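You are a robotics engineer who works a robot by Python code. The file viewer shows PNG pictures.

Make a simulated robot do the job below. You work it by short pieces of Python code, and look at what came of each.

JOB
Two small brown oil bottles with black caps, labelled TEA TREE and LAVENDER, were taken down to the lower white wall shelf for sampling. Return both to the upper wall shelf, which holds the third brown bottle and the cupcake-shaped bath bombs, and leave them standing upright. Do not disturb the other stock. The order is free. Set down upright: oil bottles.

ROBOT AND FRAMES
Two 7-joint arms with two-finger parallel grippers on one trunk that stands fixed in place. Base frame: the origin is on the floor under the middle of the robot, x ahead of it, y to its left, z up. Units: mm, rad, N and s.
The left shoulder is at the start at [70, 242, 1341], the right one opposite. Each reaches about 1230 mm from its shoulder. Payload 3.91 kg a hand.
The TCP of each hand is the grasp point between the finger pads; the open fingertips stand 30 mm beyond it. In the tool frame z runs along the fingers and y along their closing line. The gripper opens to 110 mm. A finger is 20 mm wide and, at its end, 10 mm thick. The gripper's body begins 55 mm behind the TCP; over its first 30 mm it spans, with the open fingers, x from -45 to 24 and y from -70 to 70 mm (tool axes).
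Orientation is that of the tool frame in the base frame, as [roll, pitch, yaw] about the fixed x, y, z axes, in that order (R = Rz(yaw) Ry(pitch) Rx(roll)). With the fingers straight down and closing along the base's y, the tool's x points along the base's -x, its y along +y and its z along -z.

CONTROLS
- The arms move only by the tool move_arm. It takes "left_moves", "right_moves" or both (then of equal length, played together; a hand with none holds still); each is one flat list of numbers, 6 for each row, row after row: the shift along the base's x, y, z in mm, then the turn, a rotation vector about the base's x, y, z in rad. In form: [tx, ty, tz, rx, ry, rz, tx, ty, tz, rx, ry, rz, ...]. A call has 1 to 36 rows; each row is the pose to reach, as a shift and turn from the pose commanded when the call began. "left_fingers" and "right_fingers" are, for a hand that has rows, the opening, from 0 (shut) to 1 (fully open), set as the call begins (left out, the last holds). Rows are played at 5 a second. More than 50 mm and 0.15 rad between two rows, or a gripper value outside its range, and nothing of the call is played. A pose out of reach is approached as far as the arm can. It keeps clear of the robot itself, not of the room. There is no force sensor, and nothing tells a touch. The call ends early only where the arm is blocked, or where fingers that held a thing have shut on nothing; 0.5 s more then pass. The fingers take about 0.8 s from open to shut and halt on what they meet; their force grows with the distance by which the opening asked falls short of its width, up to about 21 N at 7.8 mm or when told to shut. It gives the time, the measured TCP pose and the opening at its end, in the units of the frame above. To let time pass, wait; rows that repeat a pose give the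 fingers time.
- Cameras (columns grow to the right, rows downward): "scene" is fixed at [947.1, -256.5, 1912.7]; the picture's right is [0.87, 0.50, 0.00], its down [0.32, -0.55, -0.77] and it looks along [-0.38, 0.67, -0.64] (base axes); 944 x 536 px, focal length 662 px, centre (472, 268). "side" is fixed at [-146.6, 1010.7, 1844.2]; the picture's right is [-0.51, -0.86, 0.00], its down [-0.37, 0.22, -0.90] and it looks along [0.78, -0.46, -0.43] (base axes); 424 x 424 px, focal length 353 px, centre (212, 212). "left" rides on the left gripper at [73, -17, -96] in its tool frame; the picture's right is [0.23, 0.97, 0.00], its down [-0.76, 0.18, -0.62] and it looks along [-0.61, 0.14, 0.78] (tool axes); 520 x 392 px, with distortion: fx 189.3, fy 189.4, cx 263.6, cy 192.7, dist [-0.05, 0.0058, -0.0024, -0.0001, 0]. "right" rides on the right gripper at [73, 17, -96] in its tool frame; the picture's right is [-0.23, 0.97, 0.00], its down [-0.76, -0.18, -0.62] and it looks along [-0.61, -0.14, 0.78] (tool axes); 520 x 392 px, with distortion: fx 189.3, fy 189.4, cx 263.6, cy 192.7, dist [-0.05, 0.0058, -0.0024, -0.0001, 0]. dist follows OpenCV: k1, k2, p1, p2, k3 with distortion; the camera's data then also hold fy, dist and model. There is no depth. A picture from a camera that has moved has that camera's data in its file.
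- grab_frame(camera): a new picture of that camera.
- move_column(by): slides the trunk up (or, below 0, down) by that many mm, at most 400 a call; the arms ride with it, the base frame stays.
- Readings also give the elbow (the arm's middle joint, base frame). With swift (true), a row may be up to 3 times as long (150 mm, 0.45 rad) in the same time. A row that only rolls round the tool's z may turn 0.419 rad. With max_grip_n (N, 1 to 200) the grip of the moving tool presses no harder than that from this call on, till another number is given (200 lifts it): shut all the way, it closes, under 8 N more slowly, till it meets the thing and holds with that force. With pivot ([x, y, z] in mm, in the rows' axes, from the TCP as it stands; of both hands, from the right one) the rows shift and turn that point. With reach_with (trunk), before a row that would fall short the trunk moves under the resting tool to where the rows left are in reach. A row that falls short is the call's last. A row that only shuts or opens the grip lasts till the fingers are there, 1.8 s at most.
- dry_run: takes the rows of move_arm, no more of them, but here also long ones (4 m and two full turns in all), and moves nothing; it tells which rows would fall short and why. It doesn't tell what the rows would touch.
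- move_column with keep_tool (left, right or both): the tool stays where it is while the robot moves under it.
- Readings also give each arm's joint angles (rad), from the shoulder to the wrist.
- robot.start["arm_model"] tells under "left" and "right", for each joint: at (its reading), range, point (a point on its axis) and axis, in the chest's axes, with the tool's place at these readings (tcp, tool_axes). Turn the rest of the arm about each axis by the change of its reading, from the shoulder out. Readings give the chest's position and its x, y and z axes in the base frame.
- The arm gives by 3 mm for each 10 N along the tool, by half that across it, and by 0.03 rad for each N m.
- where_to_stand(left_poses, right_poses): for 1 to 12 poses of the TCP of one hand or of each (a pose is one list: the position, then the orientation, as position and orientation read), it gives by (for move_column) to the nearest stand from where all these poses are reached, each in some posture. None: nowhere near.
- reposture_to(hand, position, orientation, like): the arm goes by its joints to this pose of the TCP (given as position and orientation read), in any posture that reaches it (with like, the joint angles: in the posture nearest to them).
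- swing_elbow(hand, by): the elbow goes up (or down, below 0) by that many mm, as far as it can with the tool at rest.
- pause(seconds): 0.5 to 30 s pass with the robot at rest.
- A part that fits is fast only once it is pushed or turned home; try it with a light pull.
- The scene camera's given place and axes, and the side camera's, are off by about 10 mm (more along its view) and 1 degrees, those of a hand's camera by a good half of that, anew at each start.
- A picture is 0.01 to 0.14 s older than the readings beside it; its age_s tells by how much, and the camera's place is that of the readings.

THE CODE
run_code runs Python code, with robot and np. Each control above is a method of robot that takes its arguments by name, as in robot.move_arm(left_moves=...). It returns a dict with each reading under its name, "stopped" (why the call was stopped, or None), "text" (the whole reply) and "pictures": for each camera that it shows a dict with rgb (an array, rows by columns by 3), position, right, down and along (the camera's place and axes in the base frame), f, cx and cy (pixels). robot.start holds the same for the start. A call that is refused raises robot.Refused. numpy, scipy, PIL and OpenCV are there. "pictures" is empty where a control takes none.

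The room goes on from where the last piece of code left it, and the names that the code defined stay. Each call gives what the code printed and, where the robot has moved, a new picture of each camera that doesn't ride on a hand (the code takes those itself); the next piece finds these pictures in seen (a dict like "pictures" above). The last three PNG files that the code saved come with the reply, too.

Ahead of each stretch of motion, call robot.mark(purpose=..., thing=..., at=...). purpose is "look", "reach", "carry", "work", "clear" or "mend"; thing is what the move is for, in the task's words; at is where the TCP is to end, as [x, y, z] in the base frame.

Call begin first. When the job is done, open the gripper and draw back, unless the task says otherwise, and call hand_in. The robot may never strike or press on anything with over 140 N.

Request:
begin()

```text
The code runs in /workdir/runs/start0.
time: 0.0
left_position: [543.8, 492.0, 1557.9]
left_orientation: [-3.139, 0.001, -3.14]
left_grip_width: 110.0
left_joint angles: [0.091, 2.199, 0.3, 1.899, 2.292, -1.684, 0.443]
left_elbow: [76.1, 674.1, 1668.0]
right_position: [543.3, -27.2, 1596.0]
right_orientation: [3.14, 0.0, 3.139]
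right_grip_width: 109.8
right_joint angles: [1.998, 0.506, -1.143, 1.874, -0.974, 2.007, -1.552]
right_elbow: [509.4, -471.2, 1555.8]
trunk travel left (down, up): [-786.0, 154.0]
chest position: [9.6, 3.5, 1340.2]
chest axes: [[1.0, 0.0002, -0.007], [-0.0002, 1.0, -0.0026], [0.007, 0.0026, 1.0]]
at 0 s; pictures: scene, side
```

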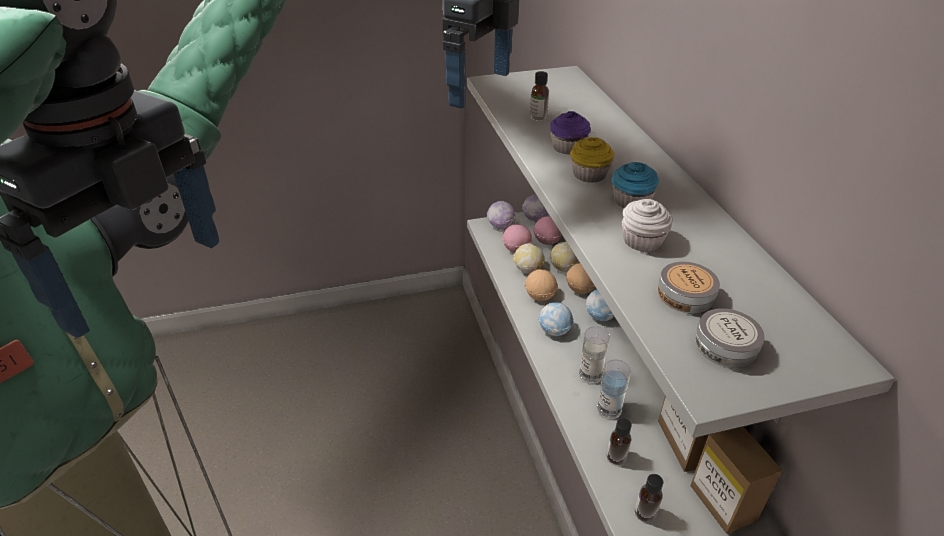

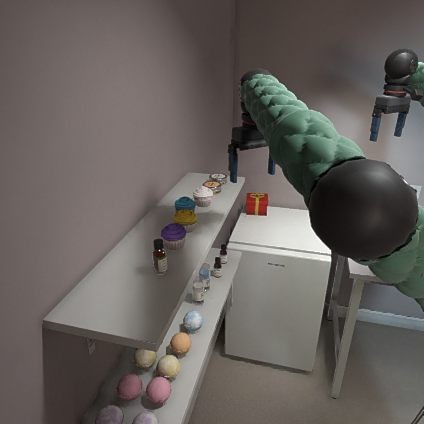

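```python
from PIL import Image
import cv2
print(robot.start.keys())
print(robot.start['text'])
print(robot.start['arm_model'])
P={}
for c in ['scene','side','left','right']:
    r=robot.grab_frame(camera=c)
    p=r['pictures'][c]; P[c]=p
    print(c,{k:v for k,v in p.items() if k!='rgb'})
def save(p,name,scale=2,box=None):
    im=Image.fromarray(np.array(p['rgb']).astype(np.uint8))
    if box: im=im.crop(box)
    im=im.resize((int(im.width*scale),int(im.height*scale)),Image.LANCZOS); im.save(name)
save(P['left'],'l.png');save(P['right'],'r.png');save(P['side'],'s.png',3)
```

```text
dict_keys(['stopped', 'text', 'time', 'left_position', 'left_orientation', 'left_grip_width', 'left_joint angles', 'left_elbow', 'right_position', 'right_orientation', 'right_grip_width', 'right_joint angles', 'right_elbow', 'trunk travel left (down, up)', 'chest position', 'chest axes', 'pictures', 'arm_model'])
time: 0.0
left_position: [543.8, 492.0, 1557.9]
left_orientation: [-3.139, 0.001, -3.14]
left_grip_width: 110.0
left_joint angles: [0.091, 2.199, 0.3, 1.899, 2.292, -1.684, 0.443]
left_elbow: [76.1, 674.1, 1668.0]
right_position: [543.3, -27.2, 1596.0]
right_orientation: [3.14, 0.0, 3.139]
right_grip_width: 109.8
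right_joint angles: [1.998, 0.506, -1.143, 1.874, -0.974, 2.007, -1.552]
right_elbow: [509.4, -471.2, 1555.8]
trunk travel left (down, up): [-786.0, 154.0]
chest position: [9.6, 3.5, 1340.2]
chest axes: [[1.0, 0.0002, -0.007], [-0.0002, 1.0, -0.0026], [0.007, 0.0026, 1.0]]
{'left': {'at': [0.09111, 2.19859, 0.3002, 1.89909, 2.29162, -1.68494, 0.44314], 'range': [[-1.15192, 2.96706], [-0.40143, 2.56563], [-2.56563, 2.56563], [0.03491, 2.51327], [-2.86234, 2.86234], [-2.00713, 2.00713], [-3.00197, 3.00197]], 'point': [[60.6, 152.4, 1.6], [60.6, 239.0, 1.8], [51.3, 370.1, 97.0], [63.9, 669.4, 331.3], [216.1, 627.7, 375.8], [520.4, 483.2, 418.0], [521.1, 483.4, 363.0]], 'axis': [[0.0, -1.0, -0.0026], [0.9952, -0.0002, 0.0979], [0.0575, -0.8078, -0.5867], [0.3699, 0.5631, -0.739], [-0.8963, 0.4257, -0.1243], [-0.4279, -0.9038, -0.0096], [-0.0136, -0.0042, 0.9999]], 'slides': [False, False, False, False, False, False, False], 'tcp': [523.0, 484.0, 228.0], 'tool_axes': [[-0.9999, -0.0009, -0.0136], [-0.0009, 1.0, 0.0042], [0.0136, 0.0042, -0.9999]]}, 'right': {'at': [1.99893, 0.50649, -1.14337, 1.87379, -0.97389, 2.00783, -1.55177], 'range': [[-1.15192, 2.96706], [-0.40143, 2.56563], [-2.56563, 2.56563], [0.03491, 2.51327], [-2.86234, 2.86234], [-2.00713, 2.00713], [-3.00197, 3.00197]], 'point': [[60.6, -159.3, 0.8], [60.6, -246.0, 0.5], [189.2, -324.8, 60.1], [497.8, -479.3, 220.1], [525.0, -343.5, 307.9], [517.8, -36.9, 453.4], [518.5, -36.5, 398.4]], 'axis': [[0.0, -1.0, -0.0026], [0.4215, 0.0023, -0.9068], [0.793, -0.486, 0.3673], [-0.5659, -0.3644, 0.7396], [-0.0213, 0.9032, 0.4287], [-0.9998, -0.0171, -0.0135], [0.0133, 0.0062, -0.9999]], 'slides': [False, False, False, False, False, False, False], 'tcp': [520.3, -35.7, 263.4], 'tool_axes': [[-0.9999, 0.0019, -0.0133], [0.0019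, 1.0, 0.0063], [0.0133, 0.0062, -0.9999]]}}
scene {'position': array([ 947.1, -256.5, 1912.7]), 'right': array([0.8675, 0.4975, 0.    ]), 'down': array([ 0.3167, -0.5522, -0.7712]), 'along': array([-0.3836,  0.669 , -0.6366]), 'f': 662.0, 'cx': 472.0, 'cy': 268.0, 'age_s': 0.089}
side {'position': array([-146.6, 1010.7, 1844.2]), 'right': array([-0.5075, -0.8617,  0.    ]), 'down': array([-0.3722,  0.2192, -0.9019]), 'along': array([ 0.7771, -0.4577, -0.432 ]), 'f': 352.9, 'cx': 212.0, 'cy': 212.0, 'age_s': 0.087}
left {'position': array([ 472.1,  476.2, 1654.2]), 'right': array([-0.2298,  0.9733, -0.0016]), 'down': array([0.7614, 0.1807, 0.6226]), 'along': array([ 0.6062,  0.1418, -0.7825]), 'f': 189.3, 'cx': 263.6, 'cy': 192.7, 'fy': 189.4, 'dist': array([-0.05  ,  0.0058, -0.0024, -0.0001,  0.    ]), 'model': 'radial', 'age_s': 0.087}
right {'position': array([ 469.3,   -9.8, 1693.1]), 'right': array([0.2278, 0.9737, 0.0019]), 'down': array([ 0.7621, -0.1795,  0.6221]), 'along': array([ 0.606 , -0.1402, -0.7829]), 'f': 189.3, 'cx': 263.6, 'cy': 192.7, 'fy': 189.4, 'dist': array([-0.05  ,  0.0058, -0.0024, -0.0001,  0.    ]), 'model': 'radial', 'age_s': 0.065}
at 0 s; pictures: l.png, r.png, s.png
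```

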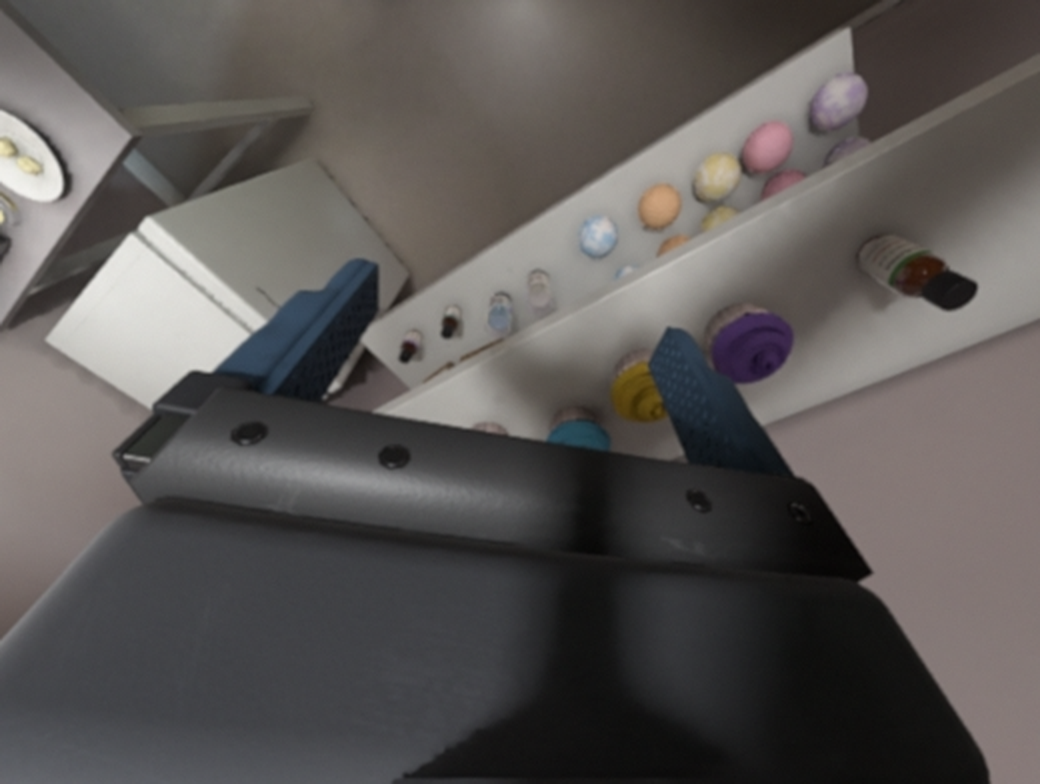

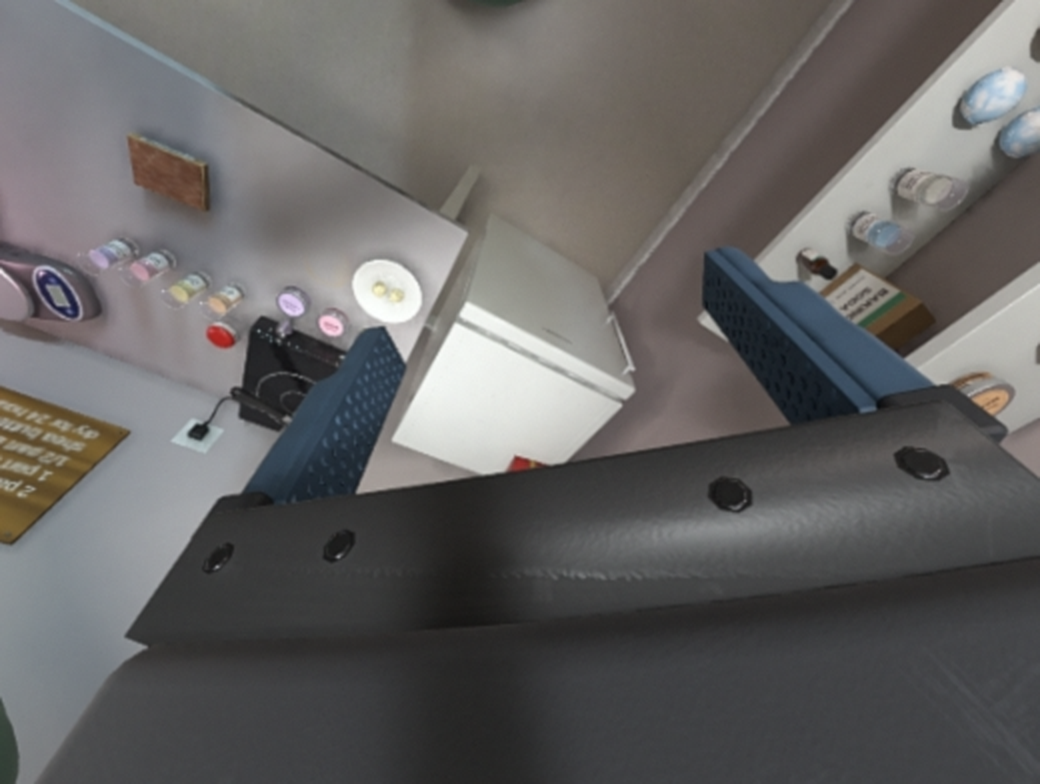

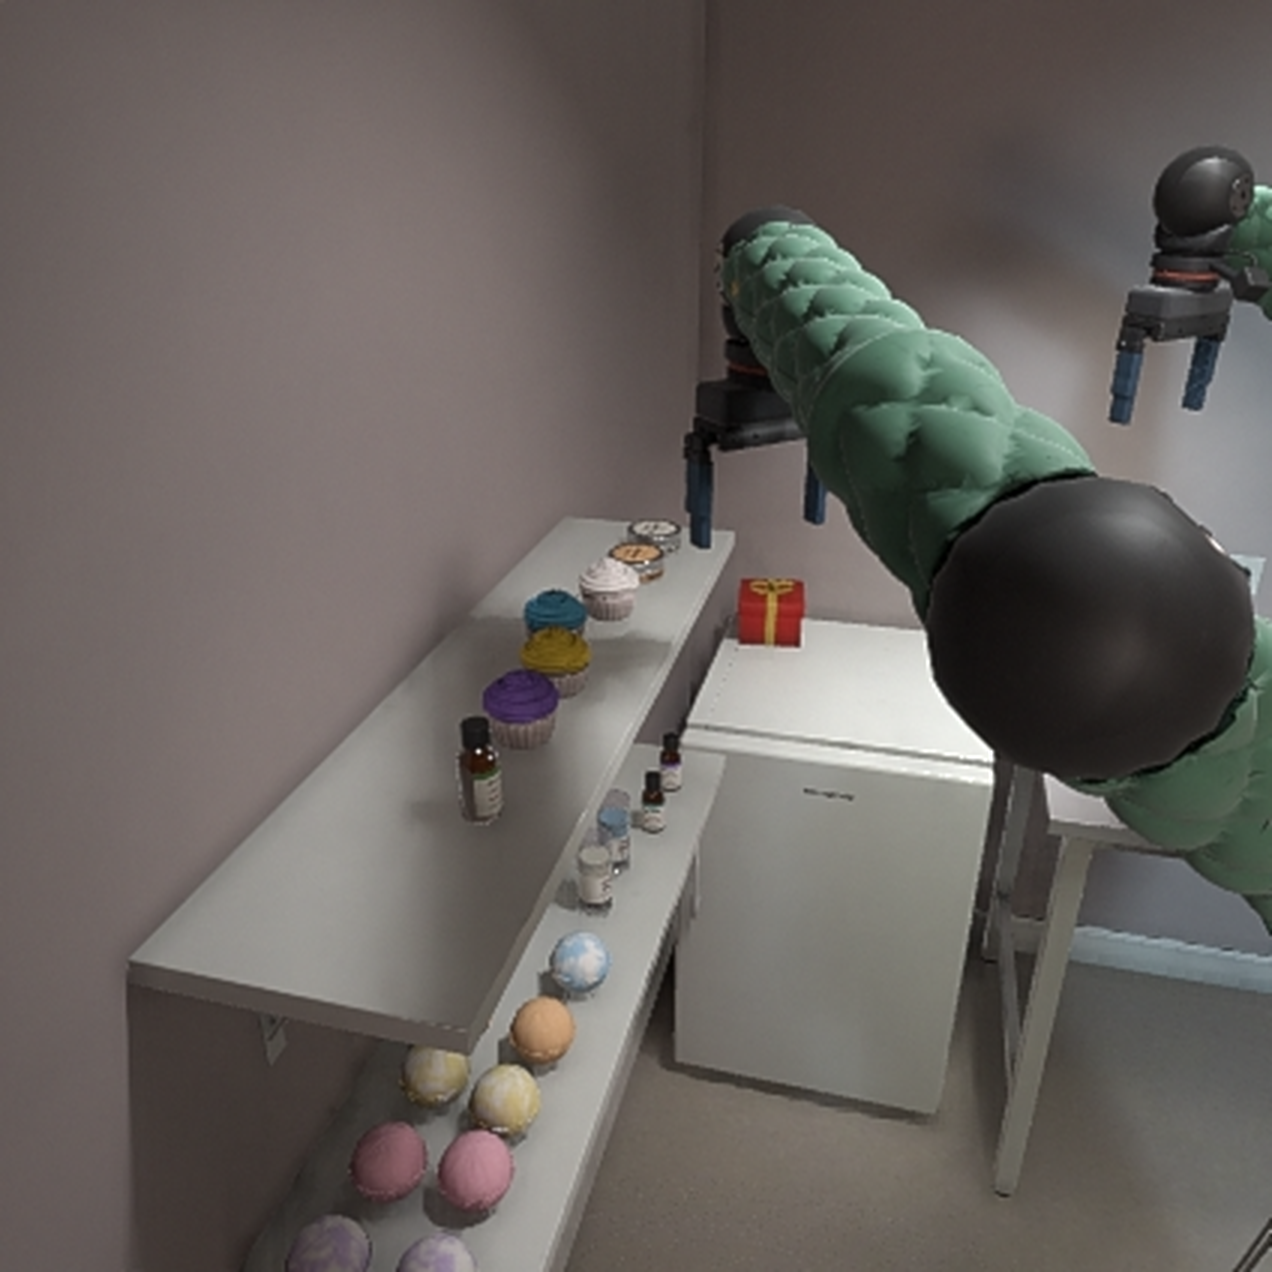

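```python
save(P['scene'],'a.png',5,(560,340,800,536))
save(P['scene'],'b.png',4,(440,40,720,280))
save(P['side'],'c.png',8,(140,220,260,330))
```

```text
at 0 s; pictures: a.png, b.png, c.png
```

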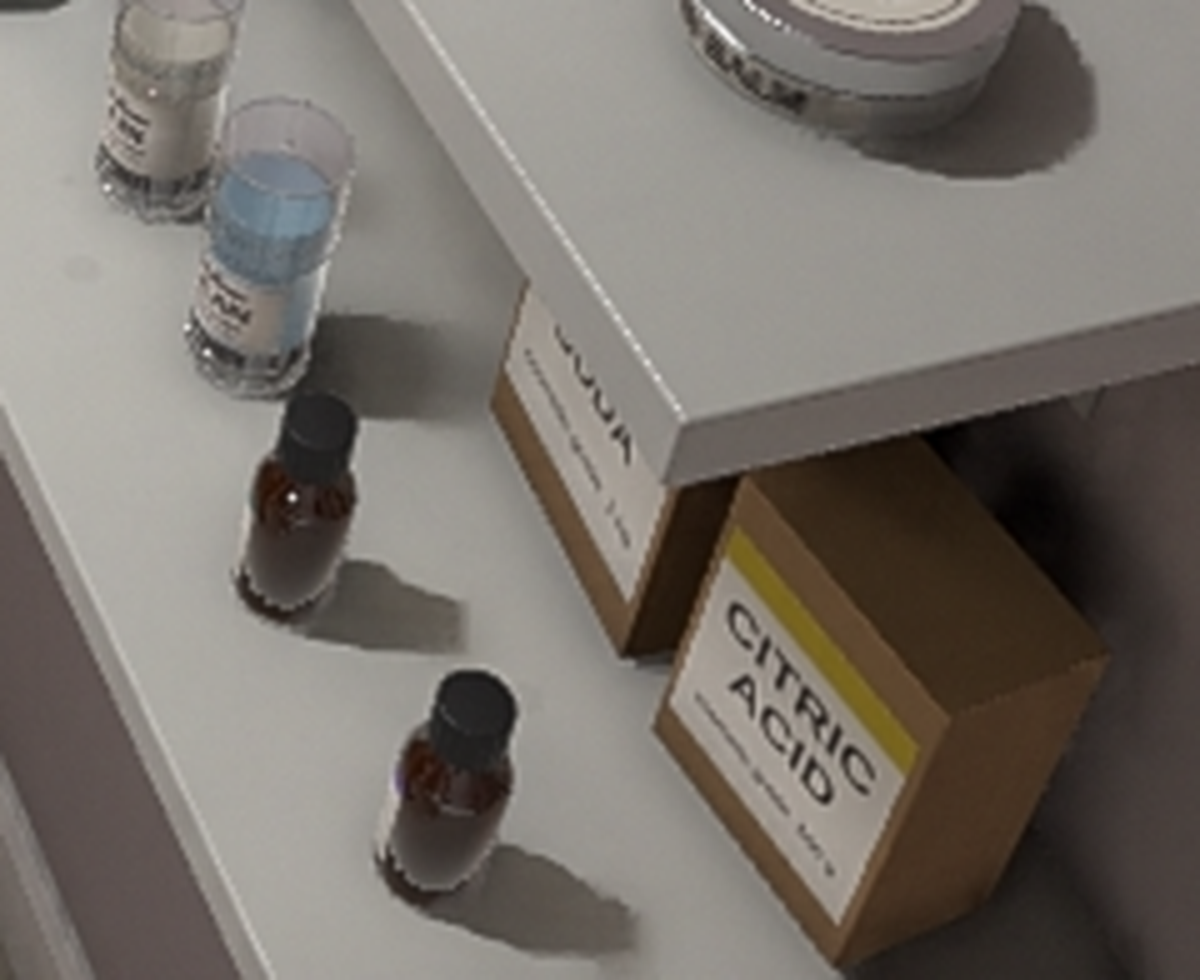

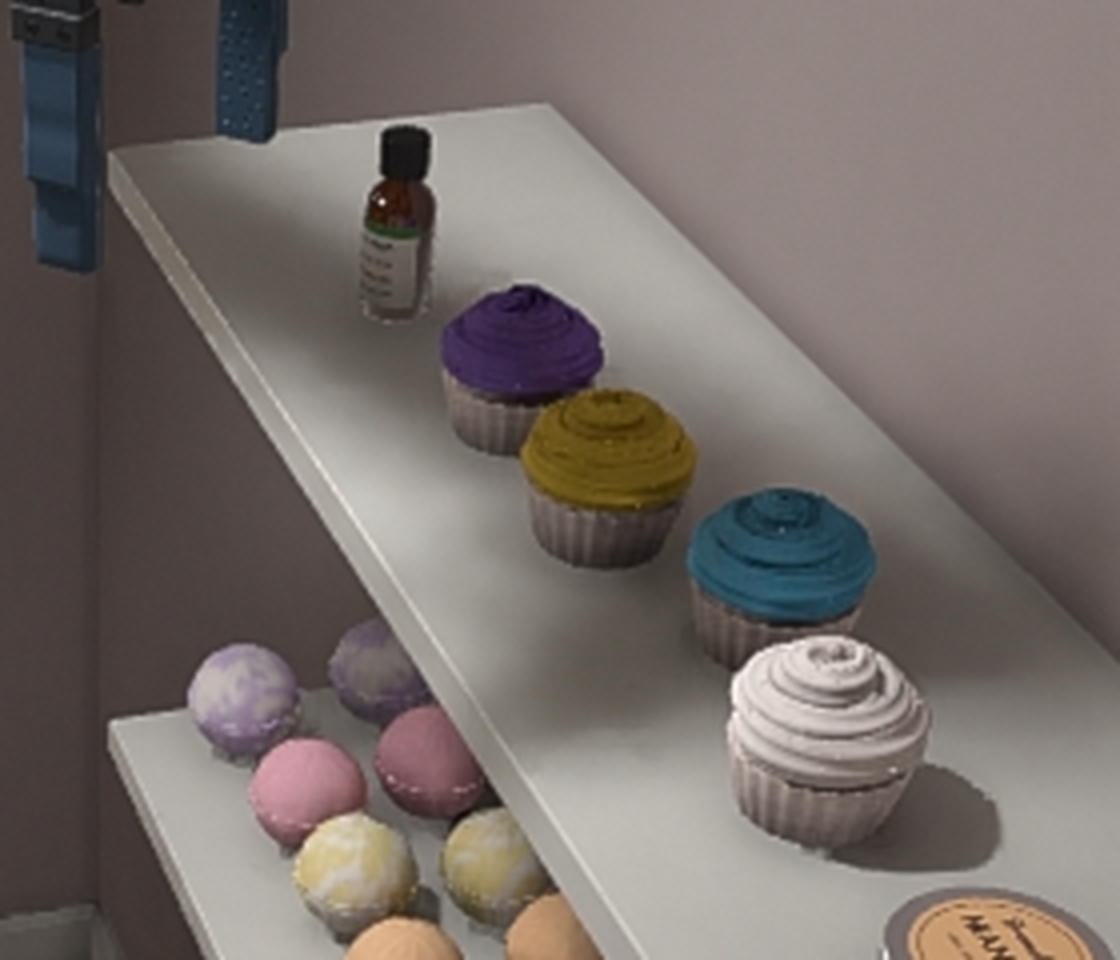

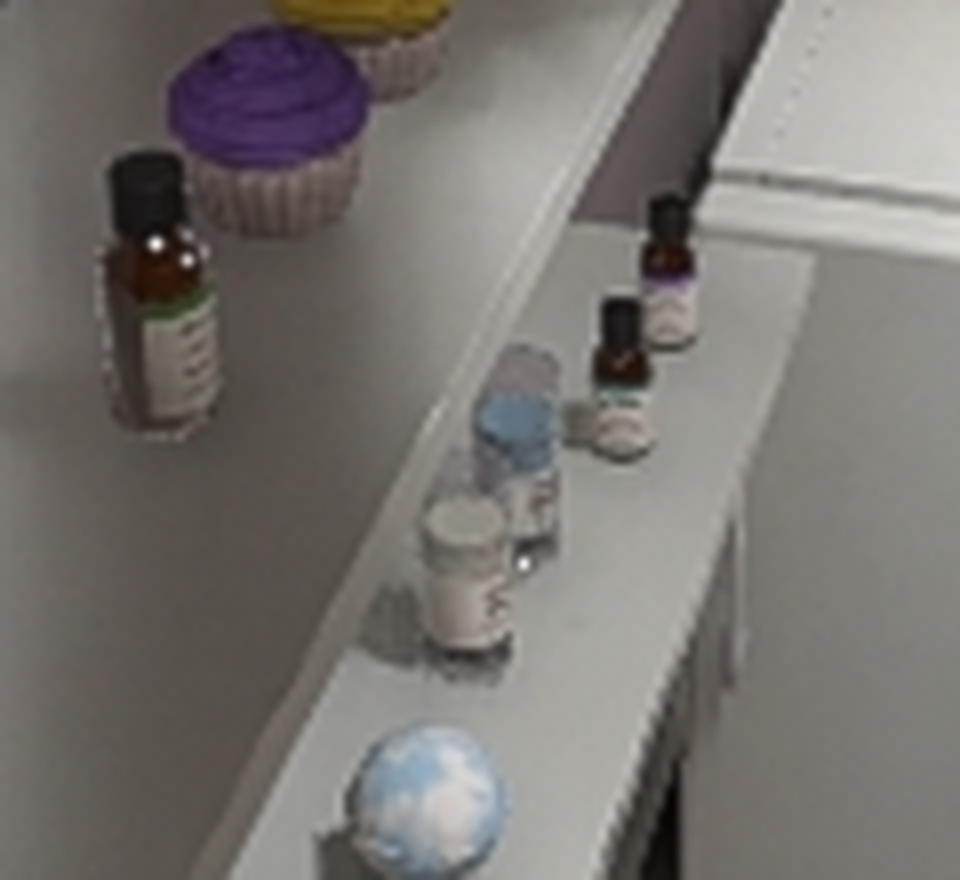

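```python
save(P['left'],'a.png',8,(170,110,320,230))
save(P['left'],'b.png',6,(340,0,520,200))
save(P['right'],'c.png',6,(340,20,520,220))
```

```text
at 0 s; pictures: a.png, b.png, c.png
```

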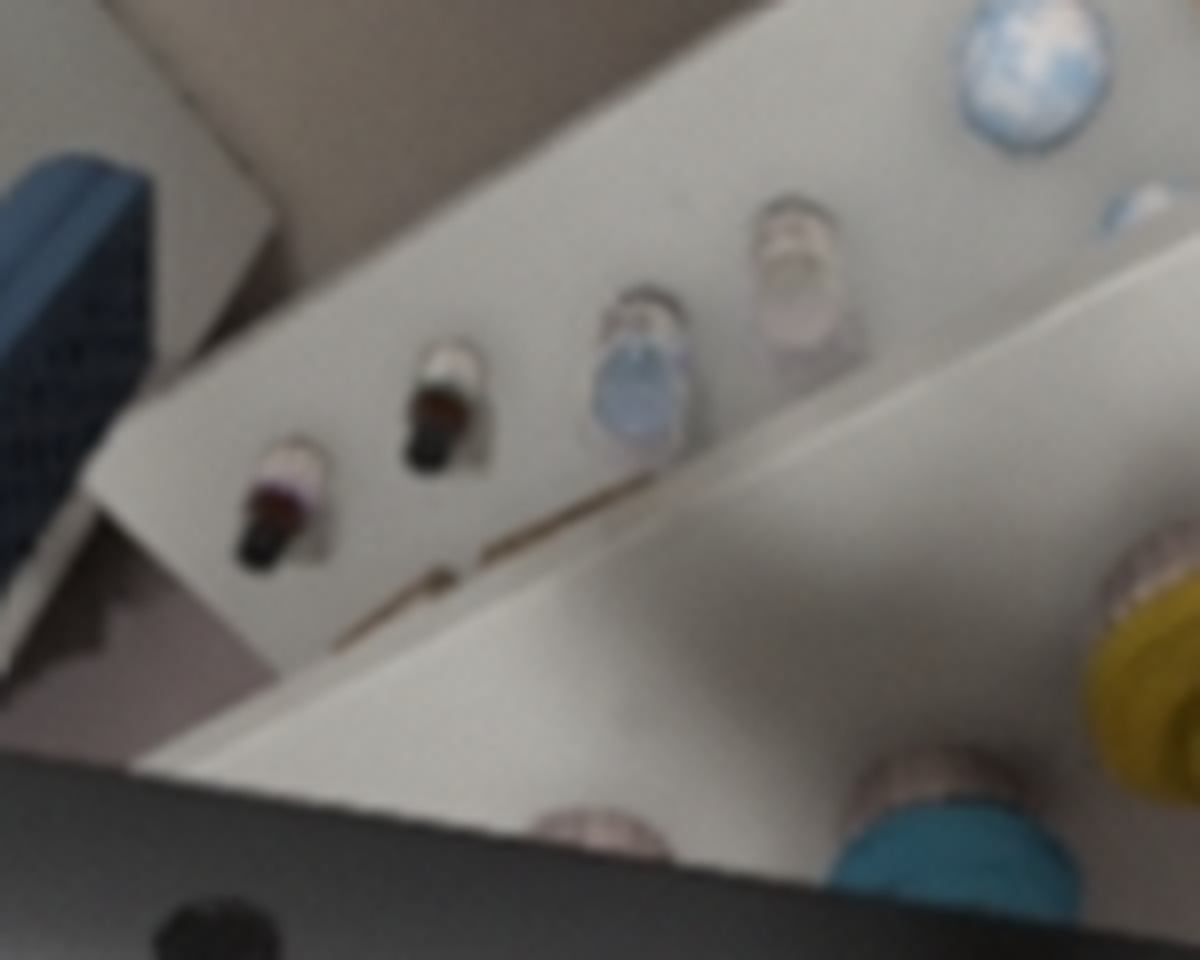

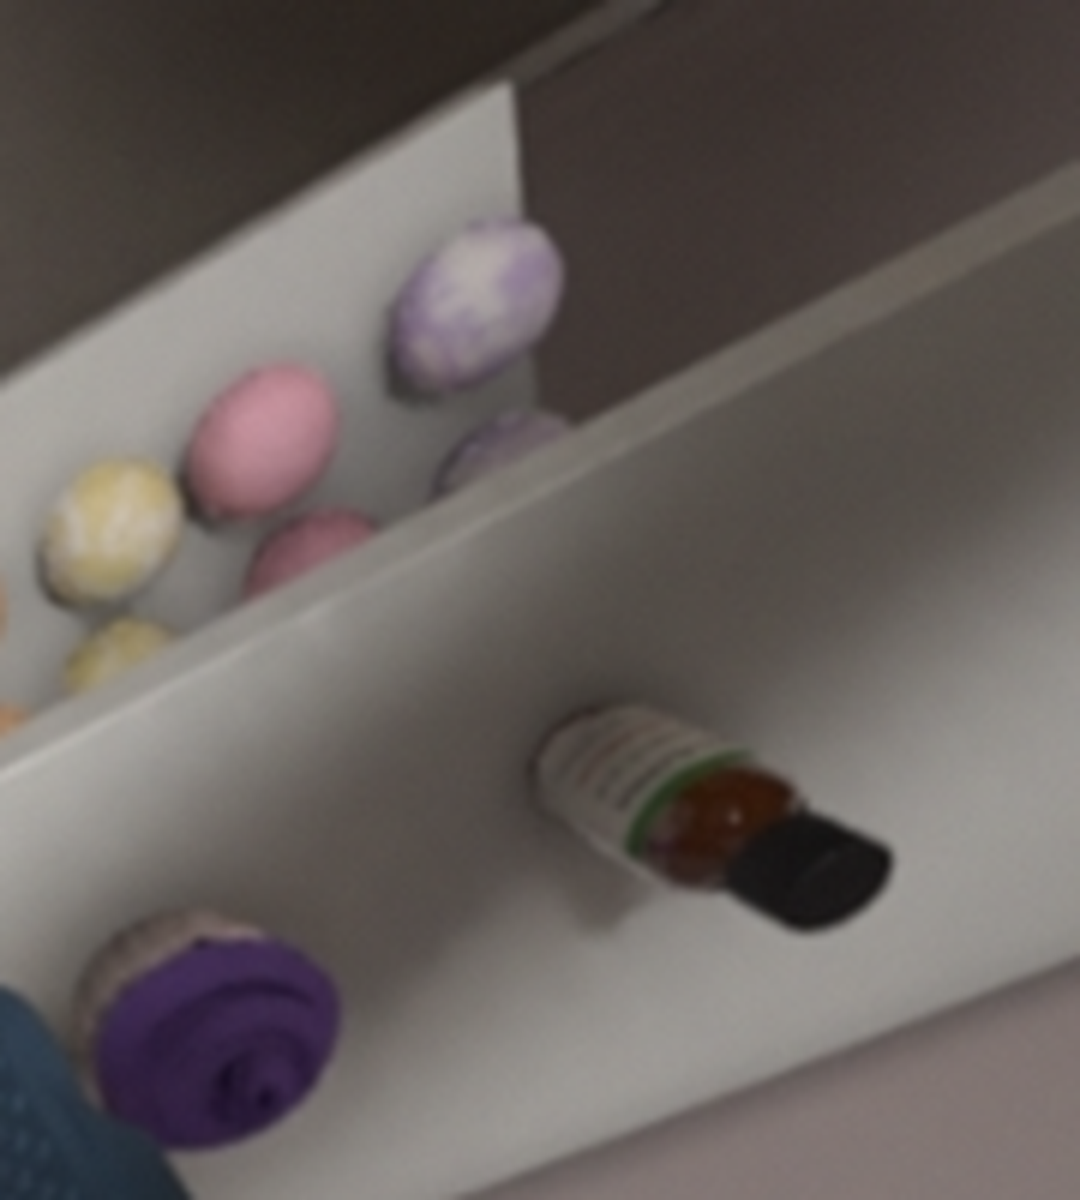

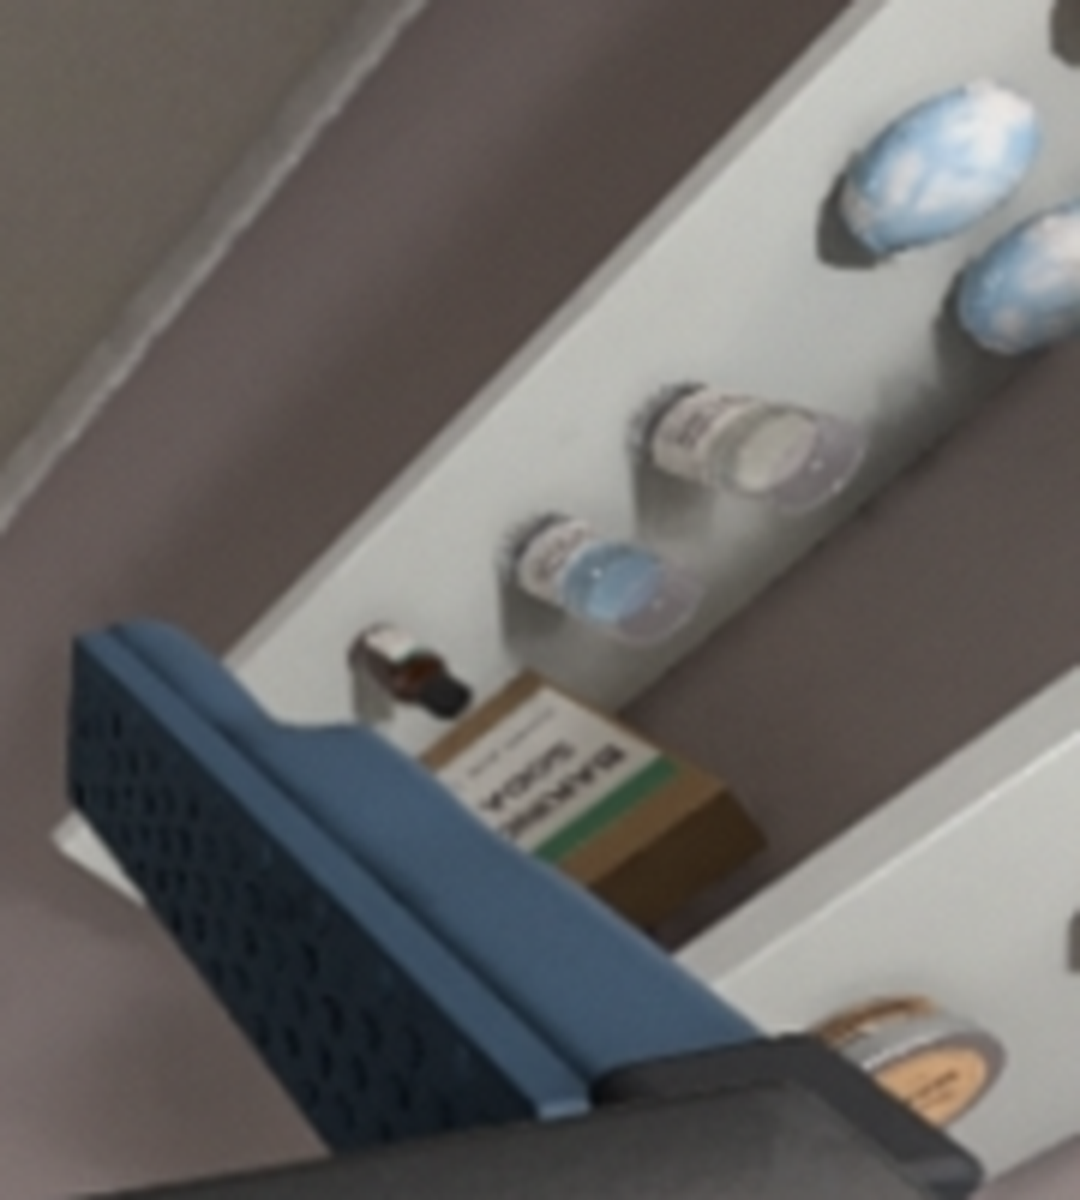

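```python
save(P['scene'],'d.png',4,(0,130,260,360))
save(P['scene'],'e.png',4,(640,240,920,460))
save(P['side'],'f.png',5,(170,90,424,260))
```

```text
at 0 s; pictures: d.png, e.png, f.png
```

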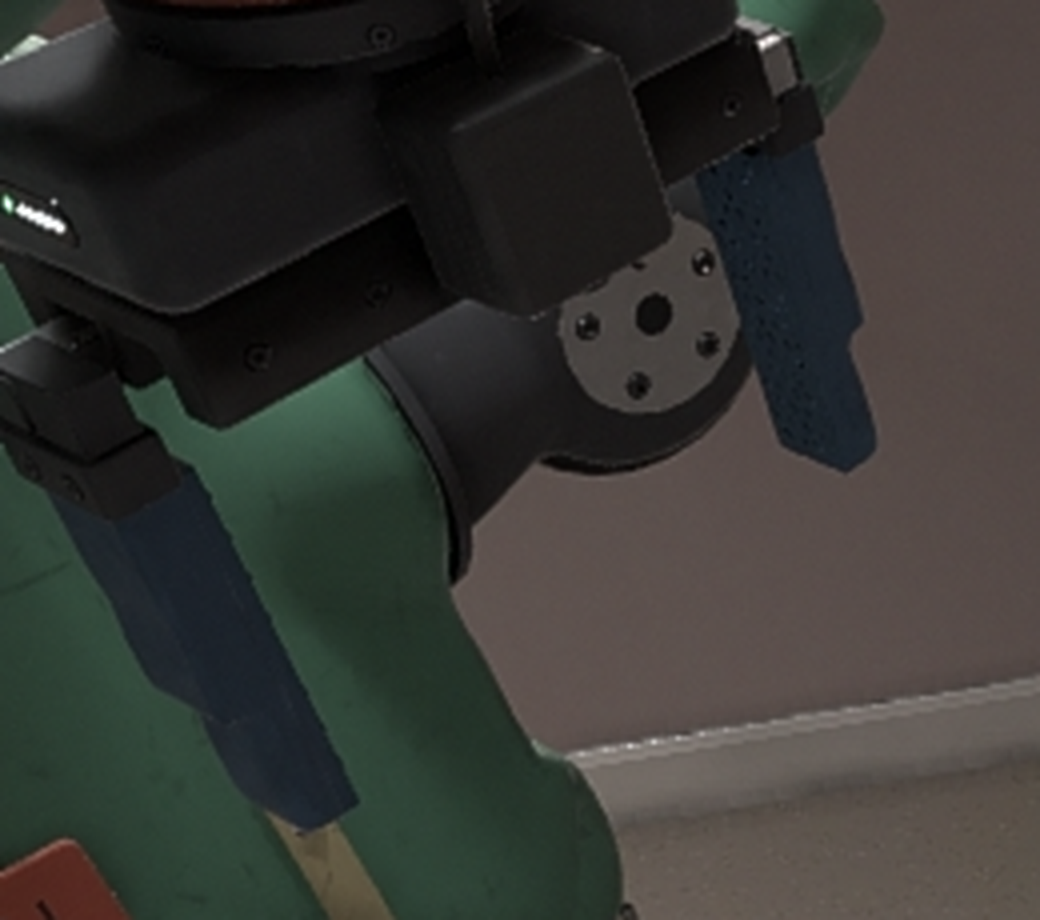

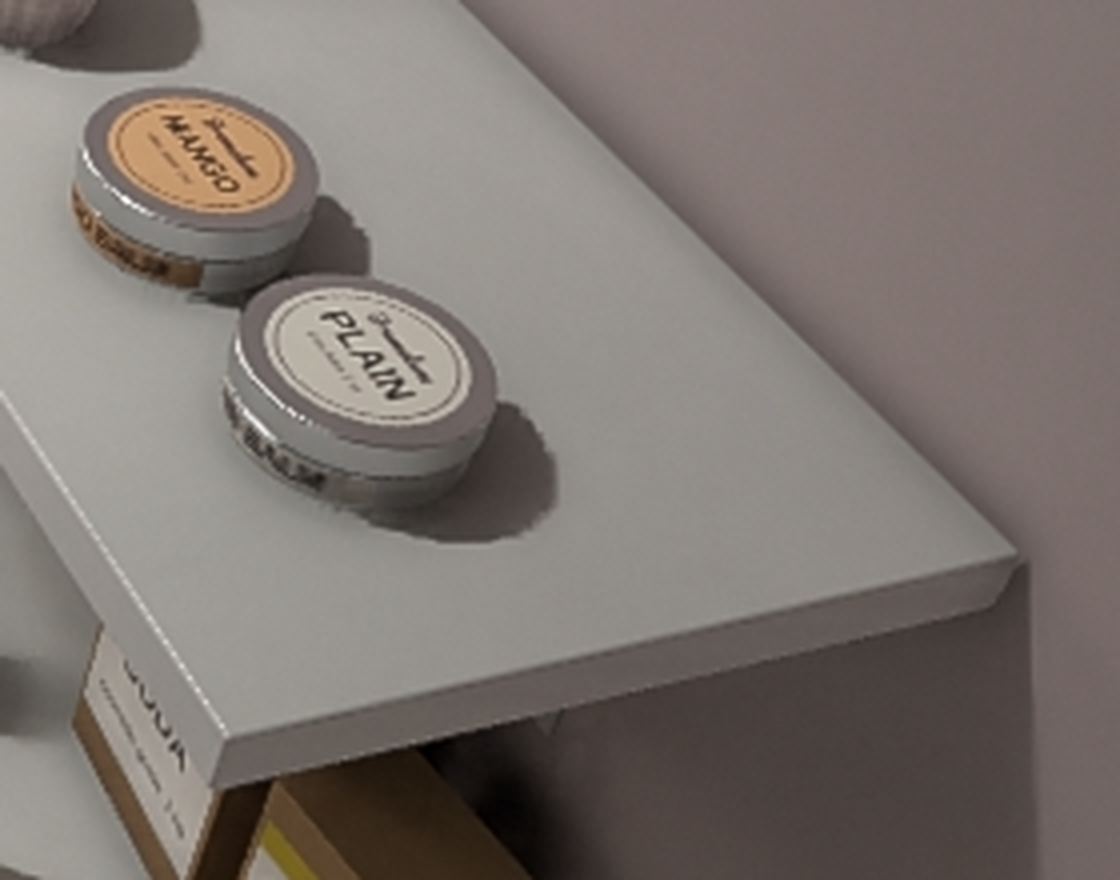

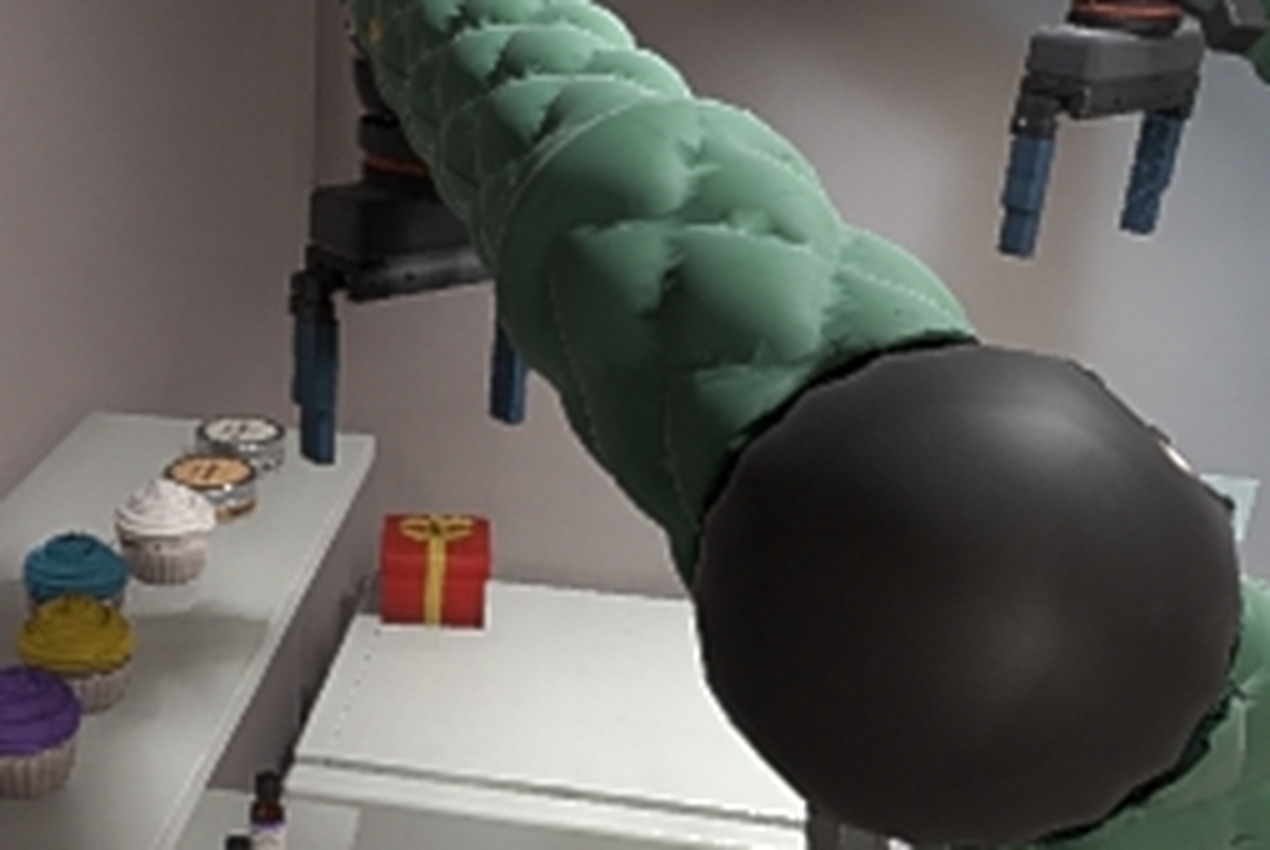

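```python
from scipy.spatial.transform import Rotation as Rot
from scipy.optimize import least_squares
def camR(p): 
    M=np.array([p['right'],p['down'],p['along']]); u,s,v=np.linalg.svd(M); return u@v
def proj(p,X,d=np.zeros(6)):
    # d: correction in camera frame
    R=camR(p); x=Rot.from_rotvec(d[3:]).apply((np.atleast_2d(X)-p['position'])@R.T-d[:3])
    a=x[:,0]/x[:,2]; b=x[:,1]/x[:,2]
    if 'dist' in p:
        k1,k2,p1,p2,k3=p['dist']; r2=a*a+b*b; s=1+k1*r2+k2*r2**2+k3*r2**3
        a,b=a*s+2*p1*a*b+p2*(r2+2*a*a), b*s+p1*(r2+2*b*b)+2*p2*a*b
    o=np.c_[p['f']*a+p['cx'],p.get('fy',p['f'])*b+p['cy']]
    return o[0] if np.ndim(X)==1 else o
def ray(p,uv,d=np.zeros(6)):
    K=np.array([[p['f'],0,p['cx']],[0,p.get('fy',p['f']),p['cy']],[0,0,1]])
    ab=cv2.undistortPointsIter(np.array([[uv]],float),K,np.array(p.get('dist',np.zeros(5))),None,None,(3,100,1e-9))[0,0]
    R=camR(p); v=Rot.from_rotvec(d[3:]).inv().apply([ab[0],ab[1],1])@R
    return p['position']+d[:3]@R, v/np.linalg.norm(v)
obs={
'scene':dict(ULf=(467.5,77.75),ULb=(577,65.75),URf=(697,425),URb=(894.5,377.75),LLf=(467.25,220.25),cap3=(541.5,73.5),capT=(624.4,423.6),capL=(655.2,480.4),mango=(690,279),plain=(732,329.25),
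  purple=(501,215),pink=(517,238.5),yellow=(529,258.5),orange=(541,285.5),blue=(556,319.5),lm=(457,106.5),lp=(501.75,74),rm=(76,331),rp=(207,242)),
'side':dict(ULb=(130/3,961/3),ULf=(470/3,1030/3),URf=(170+374/5,90+436/5),URb=(170+92/5,90+412/5),LRf=(140+815/8,220+256/8),cap3=(140+146/8,220+165/8),capT=(140+622/8,220+304/8),capL=(140+669/8,220+202/8),
  mango=(212,184),plain=(170+241/5,90+431/5),blue=(140+430/8,220+802/8),orange=(181,1030/3),yellow=(505/3,1099/3),pink=(476/3,390),lp=(170+318/5,90+459/5),lm=(170+508/5,90+418/5),rp=(170+1016/5,90+252/5),rm=(170+1137/5,90+231/5)),
'left':dict(capT=(170+427/8,110+455/8),capL=(170+257/8,110+555/8),cap3=(340+835/6,887/6),LLf=(340+511/6,80/6),blue=(170+1033/8,110+68/8),orange=(330,103),yellow=(340+112/6,88),pink=(340+263/6,440/6),purple=(340+477/6,305/6)),
'right':dict(capT=(340+452/6,20+700/6),blue=(340+940/6,20+168/6),LRf=(340+55/6,20+842/6),mango=(340+918/6,20+1090/6))}
camof={k:k for k in obs}
S=robot.start
known={}
for h,k in (('left','l'),('right','r')):
    R=Rot.from_euler('xyz',S[h+'_orientation']); t=np.array(S[h+'_position'])
    known[k+'p']=t+R.apply([0,60,30]); known[k+'m']=t+R.apply([0,-60,30])
def tri(rays):
    A=sum(np.eye(3)-np.outer(v,v) for o,v in rays); b=sum((np.eye(3)-np.outer(v,v))@o for o,v in rays); return np.linalg.solve(A,b)
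cams=['scene','side','left','right']
def BA(extra=None,verbose=True):
    names=sorted({n for c in obs for n in obs[c] if n not in known})
    X0=[tri([ray(P[c],obs[c][n]) for c in obs if n in obs[c]]) for n in names]
    def unpack(x):
        D={c:x[6*i:6*i+6] for i,c in enumerate(cams)}; X=dict(zip(names,x[24:].reshape(-1,3))); X.update(known); return D,X
    def res(x):
        D,X=unpack(x); r=[]
        for c in obs:
            for n,uv in obs[c].items(): r+=list((proj(P[c],X[n],D[camof[c]])-uv)/(1.5 if n in known else 0.6))
        for c in cams:
            s=1 if c in('scene','side') else .55
            r+=list(D[c][:3]/(s*np.array([7,7,12])))+list(D[c][3:]/(s*0.012))
        z=np.mean([X[n][2] for n in('ULf','ULb','URf','URb')])
        r+=[(X[n][2]-z)/.5 for n in('ULf','ULb','URf','URb')]+[(X['LLf'][2]-X['LRf'][2])/.5,(X['capT'][2]-X['capL'][2])/2,(X['mango'][2]-X['plain'][2])/1]
        if extra: r+=list(extra(D,X))
        return np.array(r)
    s=least_squares(res,np.r_[np.zeros(24),np.ravel(X0)],x_scale='jac',loss='soft_l1',f_scale=2)
    D,X=unpack(s.x); sd=np.sqrt(np.diag(np.linalg.inv(s.jac.T@s.jac)))[24:].reshape(-1,3)
    if verbose:
        for c in cams: print(c,D[c].round(3))
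        for n,e in zip(names,sd): print(n,X[n].round(1),e.round(1),{c:(proj(P[c],X[n],D[camof[c]])-obs[c][n]).round(1).tolist() for c in obs if n in obs[c]})
        for n in known: print(n,{c:(proj(P[c],X[n],D[camof[c]])-obs[c][n]).round(1).tolist() for c in obs if n in obs[c]})
    return D,X
np.set_printoptions(suppress=True,linewidth=200)
D,X=BA()
```

```text
scene [ 9.586  6.791 24.12  -0.014 -0.003  0.005]
side [-1.481  1.97  -8.607  0.003  0.01   0.002]
left [ 1.297  3.762 -1.755  0.005 -0.003 -0.   ]
right [-2.228  7.282 20.847  0.007  0.006 -0.005]
LLf [ 301.9  874.  1003.6] [4.2 5.5 5. ] {'scene': [0.1, 0.2], 'left': [0.1, -0.1]}
LRf [ 937.2  236.  1003.6] [4.4 3.3 5. ] {'side': [0.3, 0.0], 'right': [0.3, 0.2]}
ULb [ 470.4 1039.3 1356.4] [3.3 4.7 2.4] {'scene': [-0.1, 0.2], 'side': [-0.1, -0.1]}
ULf [ 304.3  869.3 1356.4] [3.3 3.8 2.3] {'scene': [0.0, -0.1], 'side': [0.0, -0.0]}
URb [1105.3  407.5 1356.4] [2.6 3.6 2.4] {'scene': [-0.1, 0.1], 'side': [-0.3, -0.2]}
URf [ 937.7  237.6 1356.4] [2.  2.5 2.4] {'scene': [0.0, -0.0], 'side': [0.0, -0.1]}
blue [ 634.9  634.  1036.9] [2.4 3.4 3.6] {'scene': [-0.0, -0.2], 'side': [-0.4, -0.2], 'left': [-0.1, 0.0], 'right': [-0.3, -0.3]}
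cap3 [ 506.2  777.  1440.1] [2.5 3.4 2. ] {'scene': [0.3, 0.0], 'side': [0.4, 0.2], 'left': [0.1, 0.1]}
capL [ 907.7  350.9 1090. ] [2.2 2.8 3.5] {'scene': [0.1, -0.0], 'side': [0.3, -0.2], 'left': [0.1, -0.2]}
capT [ 837.5  421.6 1090.3] [2.1 2.9 3.4] {'scene': [-0.0, 0.3], 'side': [0.1, -0.2], 'left': [0.1, 0.0], 'right': [0.5, -0.1]}
mango [ 872.2  427.4 1383.5] [1.8 2.9 2.3] {'scene': [-0.1, -0.4], 'side': [-0.1, 0.7], 'right': [-0.4, 0.5]}
orange [ 567.5  710.8 1035.8] [2.7 3.6 3.7] {'scene': [-0.1, -0.1], 'side': [-0.2, 0.0], 'left': [-0.2, 0.0]}
pink [ 454.2  828.  1036.4] [3.2 4.1 3.8] {'scene': [-0.1, -0.0], 'side': [-0.1, -0.0], 'left': [-0.1, 0.0]}
plain [ 936.7  363.3 1383.6] [1.9 3.  2.4] {'scene': [-0.0, 0.1], 'side': [-0.2, 0.0]}
purple [ 380.   894.5 1034.1] [3.9 6.  5.5] {'scene': [0.1, -0.0], 'left': [-0.1, -0.2]}
yellow [ 508.3  776.6 1037. ] [3.  3.9 3.8] {'scene': [-0.2, -0.1], 'side': [0.1, 0.2], 'left': [-0.1, 0.4]}
lp {'scene': [0.0, -0.6], 'side': [0.3, -0.3]}
lm {'scene': [0.6, -1.1], 'side': [-0.1, -0.3]}
rp {'scene': [0.9, 1.2], 'side': [-0.1, -0.2]}
rm {'scene': [-0.2, 0.4], 'side': [-0.1, -0.6]}
at 0 s; pictures: none, as the robot has not moved
```

```python
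del obs['right']['mango']
D,X=BA()
O=X['ULf'].copy(); O[2]=0
u=(X['URf']-X['ULf'])+(X['URb']-X['ULb']); u[2]=0; u/=np.linalg.norm(u); n=np.array([-u[1],u[0],0])
def sh(p): p=np.array(p)-O; return np.array([p@u,p@n,p[2]])
def W(s,d,z): return O+s*u+d*n+[0,0,z]
print(u,n,{k:sh(v).round(0).tolist() for k,v in X.items()})
def Rtool(yaw,pitch,flip=False):
    y,p=np.radians([yaw,pitch]); z=np.array([np.cos(y)*np.cos(p),np.sin(y)*np.cos(p),-np.sin(p)]); yy=np.array([-np.sin(y),np.cos(y),0])*(-1 if flip else 1)
    return Rot.from_matrix(np.c_[np.cross(yy,z),yy,z])
p0=np.array(S['left_position']); R0=Rot.from_euler('xyz',S['left_orientation'])
Rg=Rtool(45,30)
def row(p,R,p0,R0): return list(np.array(p)-p0)+list((R*R0.inv()).as_rotvec())
rows=row(W(560,-150,1350),Rtool(25,55),p0,R0)+row(W(694,-70,1110),Rg,p0,R0)+row(W(694,59,1045),Rg,p0,R0)
r=robot.dry_run(left_moves=rows); print(r)
```

```text
scene [10.98   7.68  23.605 -0.015 -0.001  0.004]
side [-1.51   2.029 -9.145  0.003  0.009  0.002]
left [ 1.086  4.151 -2.228  0.003 -0.002 -0.   ]
right [-0.535  3.182 16.208  0.015  0.008 -0.002]
LLf [ 301.6  872.6 1005.5] [4.2 5.5 5. ] {'scene': [0.1, 0.2], 'left': [0.1, -0.1]}
LRf [ 936.3  236.  1005.5] [4.8 3.4 5. ] {'side': [0.2, -0.1], 'right': [0.2, 0.1]}
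ULb [ 470.1 1038.9 1357. ] [3.3 4.7 2.4] {'scene': [-0.2, 0.2], 'side': [-0.2, -0.1]}
ULf [ 303.8  869.1 1357. ] [3.3 3.8 2.3] {'scene': [-0.0, 0.0], 'side': [-0.0, -0.0]}
URb [1105.1  405.9 1357. ] [2.6 3.6 2.4] {'scene': [-0.0, 0.0], 'side': [-0.1, -0.1]}
URf [ 938.   236.5 1357. ] [2.  2.5 2.4] {'scene': [-0.0, 0.0], 'side': [-0.1, -0.1]}
blue [ 634.   633.5 1037.2] [2.5 3.4 3.6] {'scene': [-0.2, -0.2], 'side': [-0.3, -0.0], 'left': [-0.1, -0.0], 'right': [-0.2, 0.1]}
cap3 [ 506.1  776.7 1440.5] [2.5 3.4 2. ] {'scene': [0.2, 0.0], 'side': [0.4, 0.2], 'left': [0.1, 0.1]}
capL [ 907.3  350.2 1090.3] [2.3 2.8 3.5] {'scene': [0.1, -0.0], 'side': [0.2, -0.1], 'left': [0.1, -0.1]}
capT [ 836.9  421.3 1090.6] [2.1 2.8 3.4] {'scene': [-0.1, 0.1], 'side': [0.0, -0.0], 'left': [0.2, 0.0], 'right': [0.0, 0.1]}
mango [ 873.   424.6 1384.9] [1.8 3.1 2.3] {'scene': [0.1, -0.0], 'side': [0.2, 0.3]}
orange [ 566.9  710.1 1036.5] [2.7 3.6 3.7] {'scene': [-0.0, -0.1], 'side': [-0.1, 0.1], 'left': [-0.2, 0.0]}
pink [ 453.6  827.4 1037.2] [3.2 4.1 3.8] {'scene': [-0.0, -0.0], 'side': [-0.0, 0.0], 'left': [-0.0, 0.0]}
plain [ 937.   361.4 1384.8] [1.9 3.  2.4] {'scene': [-0.0, -0.0], 'side': [-0.0, -0.2]}
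purple [ 379.5  893.3 1035.4] [3.9 6.  5.5] {'scene': [0.2, -0.1], 'left': [-0.1, -0.2]}
yellow [ 507.6  776.  1037.7] [3.  3.9 3.8] {'scene': [-0.1, -0.1], 'side': [0.2, 0.2], 'left': [-0.1, 0.4]}
lp {'scene': [-0.1, -0.5], 'side': [0.1, -0.1]}
lm {'scene': [0.4, -0.9], 'side': [-0.4, -0.1]}
rp {'scene': [0.7, 1.1], 'side': [-0.5, 0.0]}
rm {'scene': [-0.2, 0.1], 'side': [-0.5, -0.3]}
[ 0.70807874 -0.70613348  0.        ] [0.70613348 0.70807874 0.        ] {'LLf': [-4.0, 1.0, 1005.0], 'LRf': [895.0, -2.0, 1005.0], 'ULb': [-2.0, 238.0, 1357.0], 'ULf': [0.0, 0.0, 1357.0], 'URb': [894.0, 238.0, 1357.0], 'URf': [896.0, -0.0, 1357.0], 'blue': [400.0, 66.0, 1037.0], 'cap3': [208.0, 77.0, 1441.0], 'capL': [794.0, 59.0, 1090.0], 'capT': [694.0, 59.0, 1091.0], 'mango': [717.0, 87.0, 1385.0], 'orange': [299.0, 73.0, 1036.0], 'pink': [135.0, 76.0, 1037.0], 'plain': [807.0, 88.0, 1385.0], 'purple': [36.0, 71.0, 1035.0], 'yellow': [210.0, 78.0, 1038.0], 'lp': [394.0, -55.0, 1528.0], 'lm': [479.0, -140.0, 1528.0], 'rp': [760.0, -423.0, 1566.0], 'rm': [845.0, -508.0, 1566.0]}
{'stopped': None, 'text': 'every row is in reach', 'every row is in reach': '', 'pictures': {}}
at 0 s; pictures: scene, side
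```

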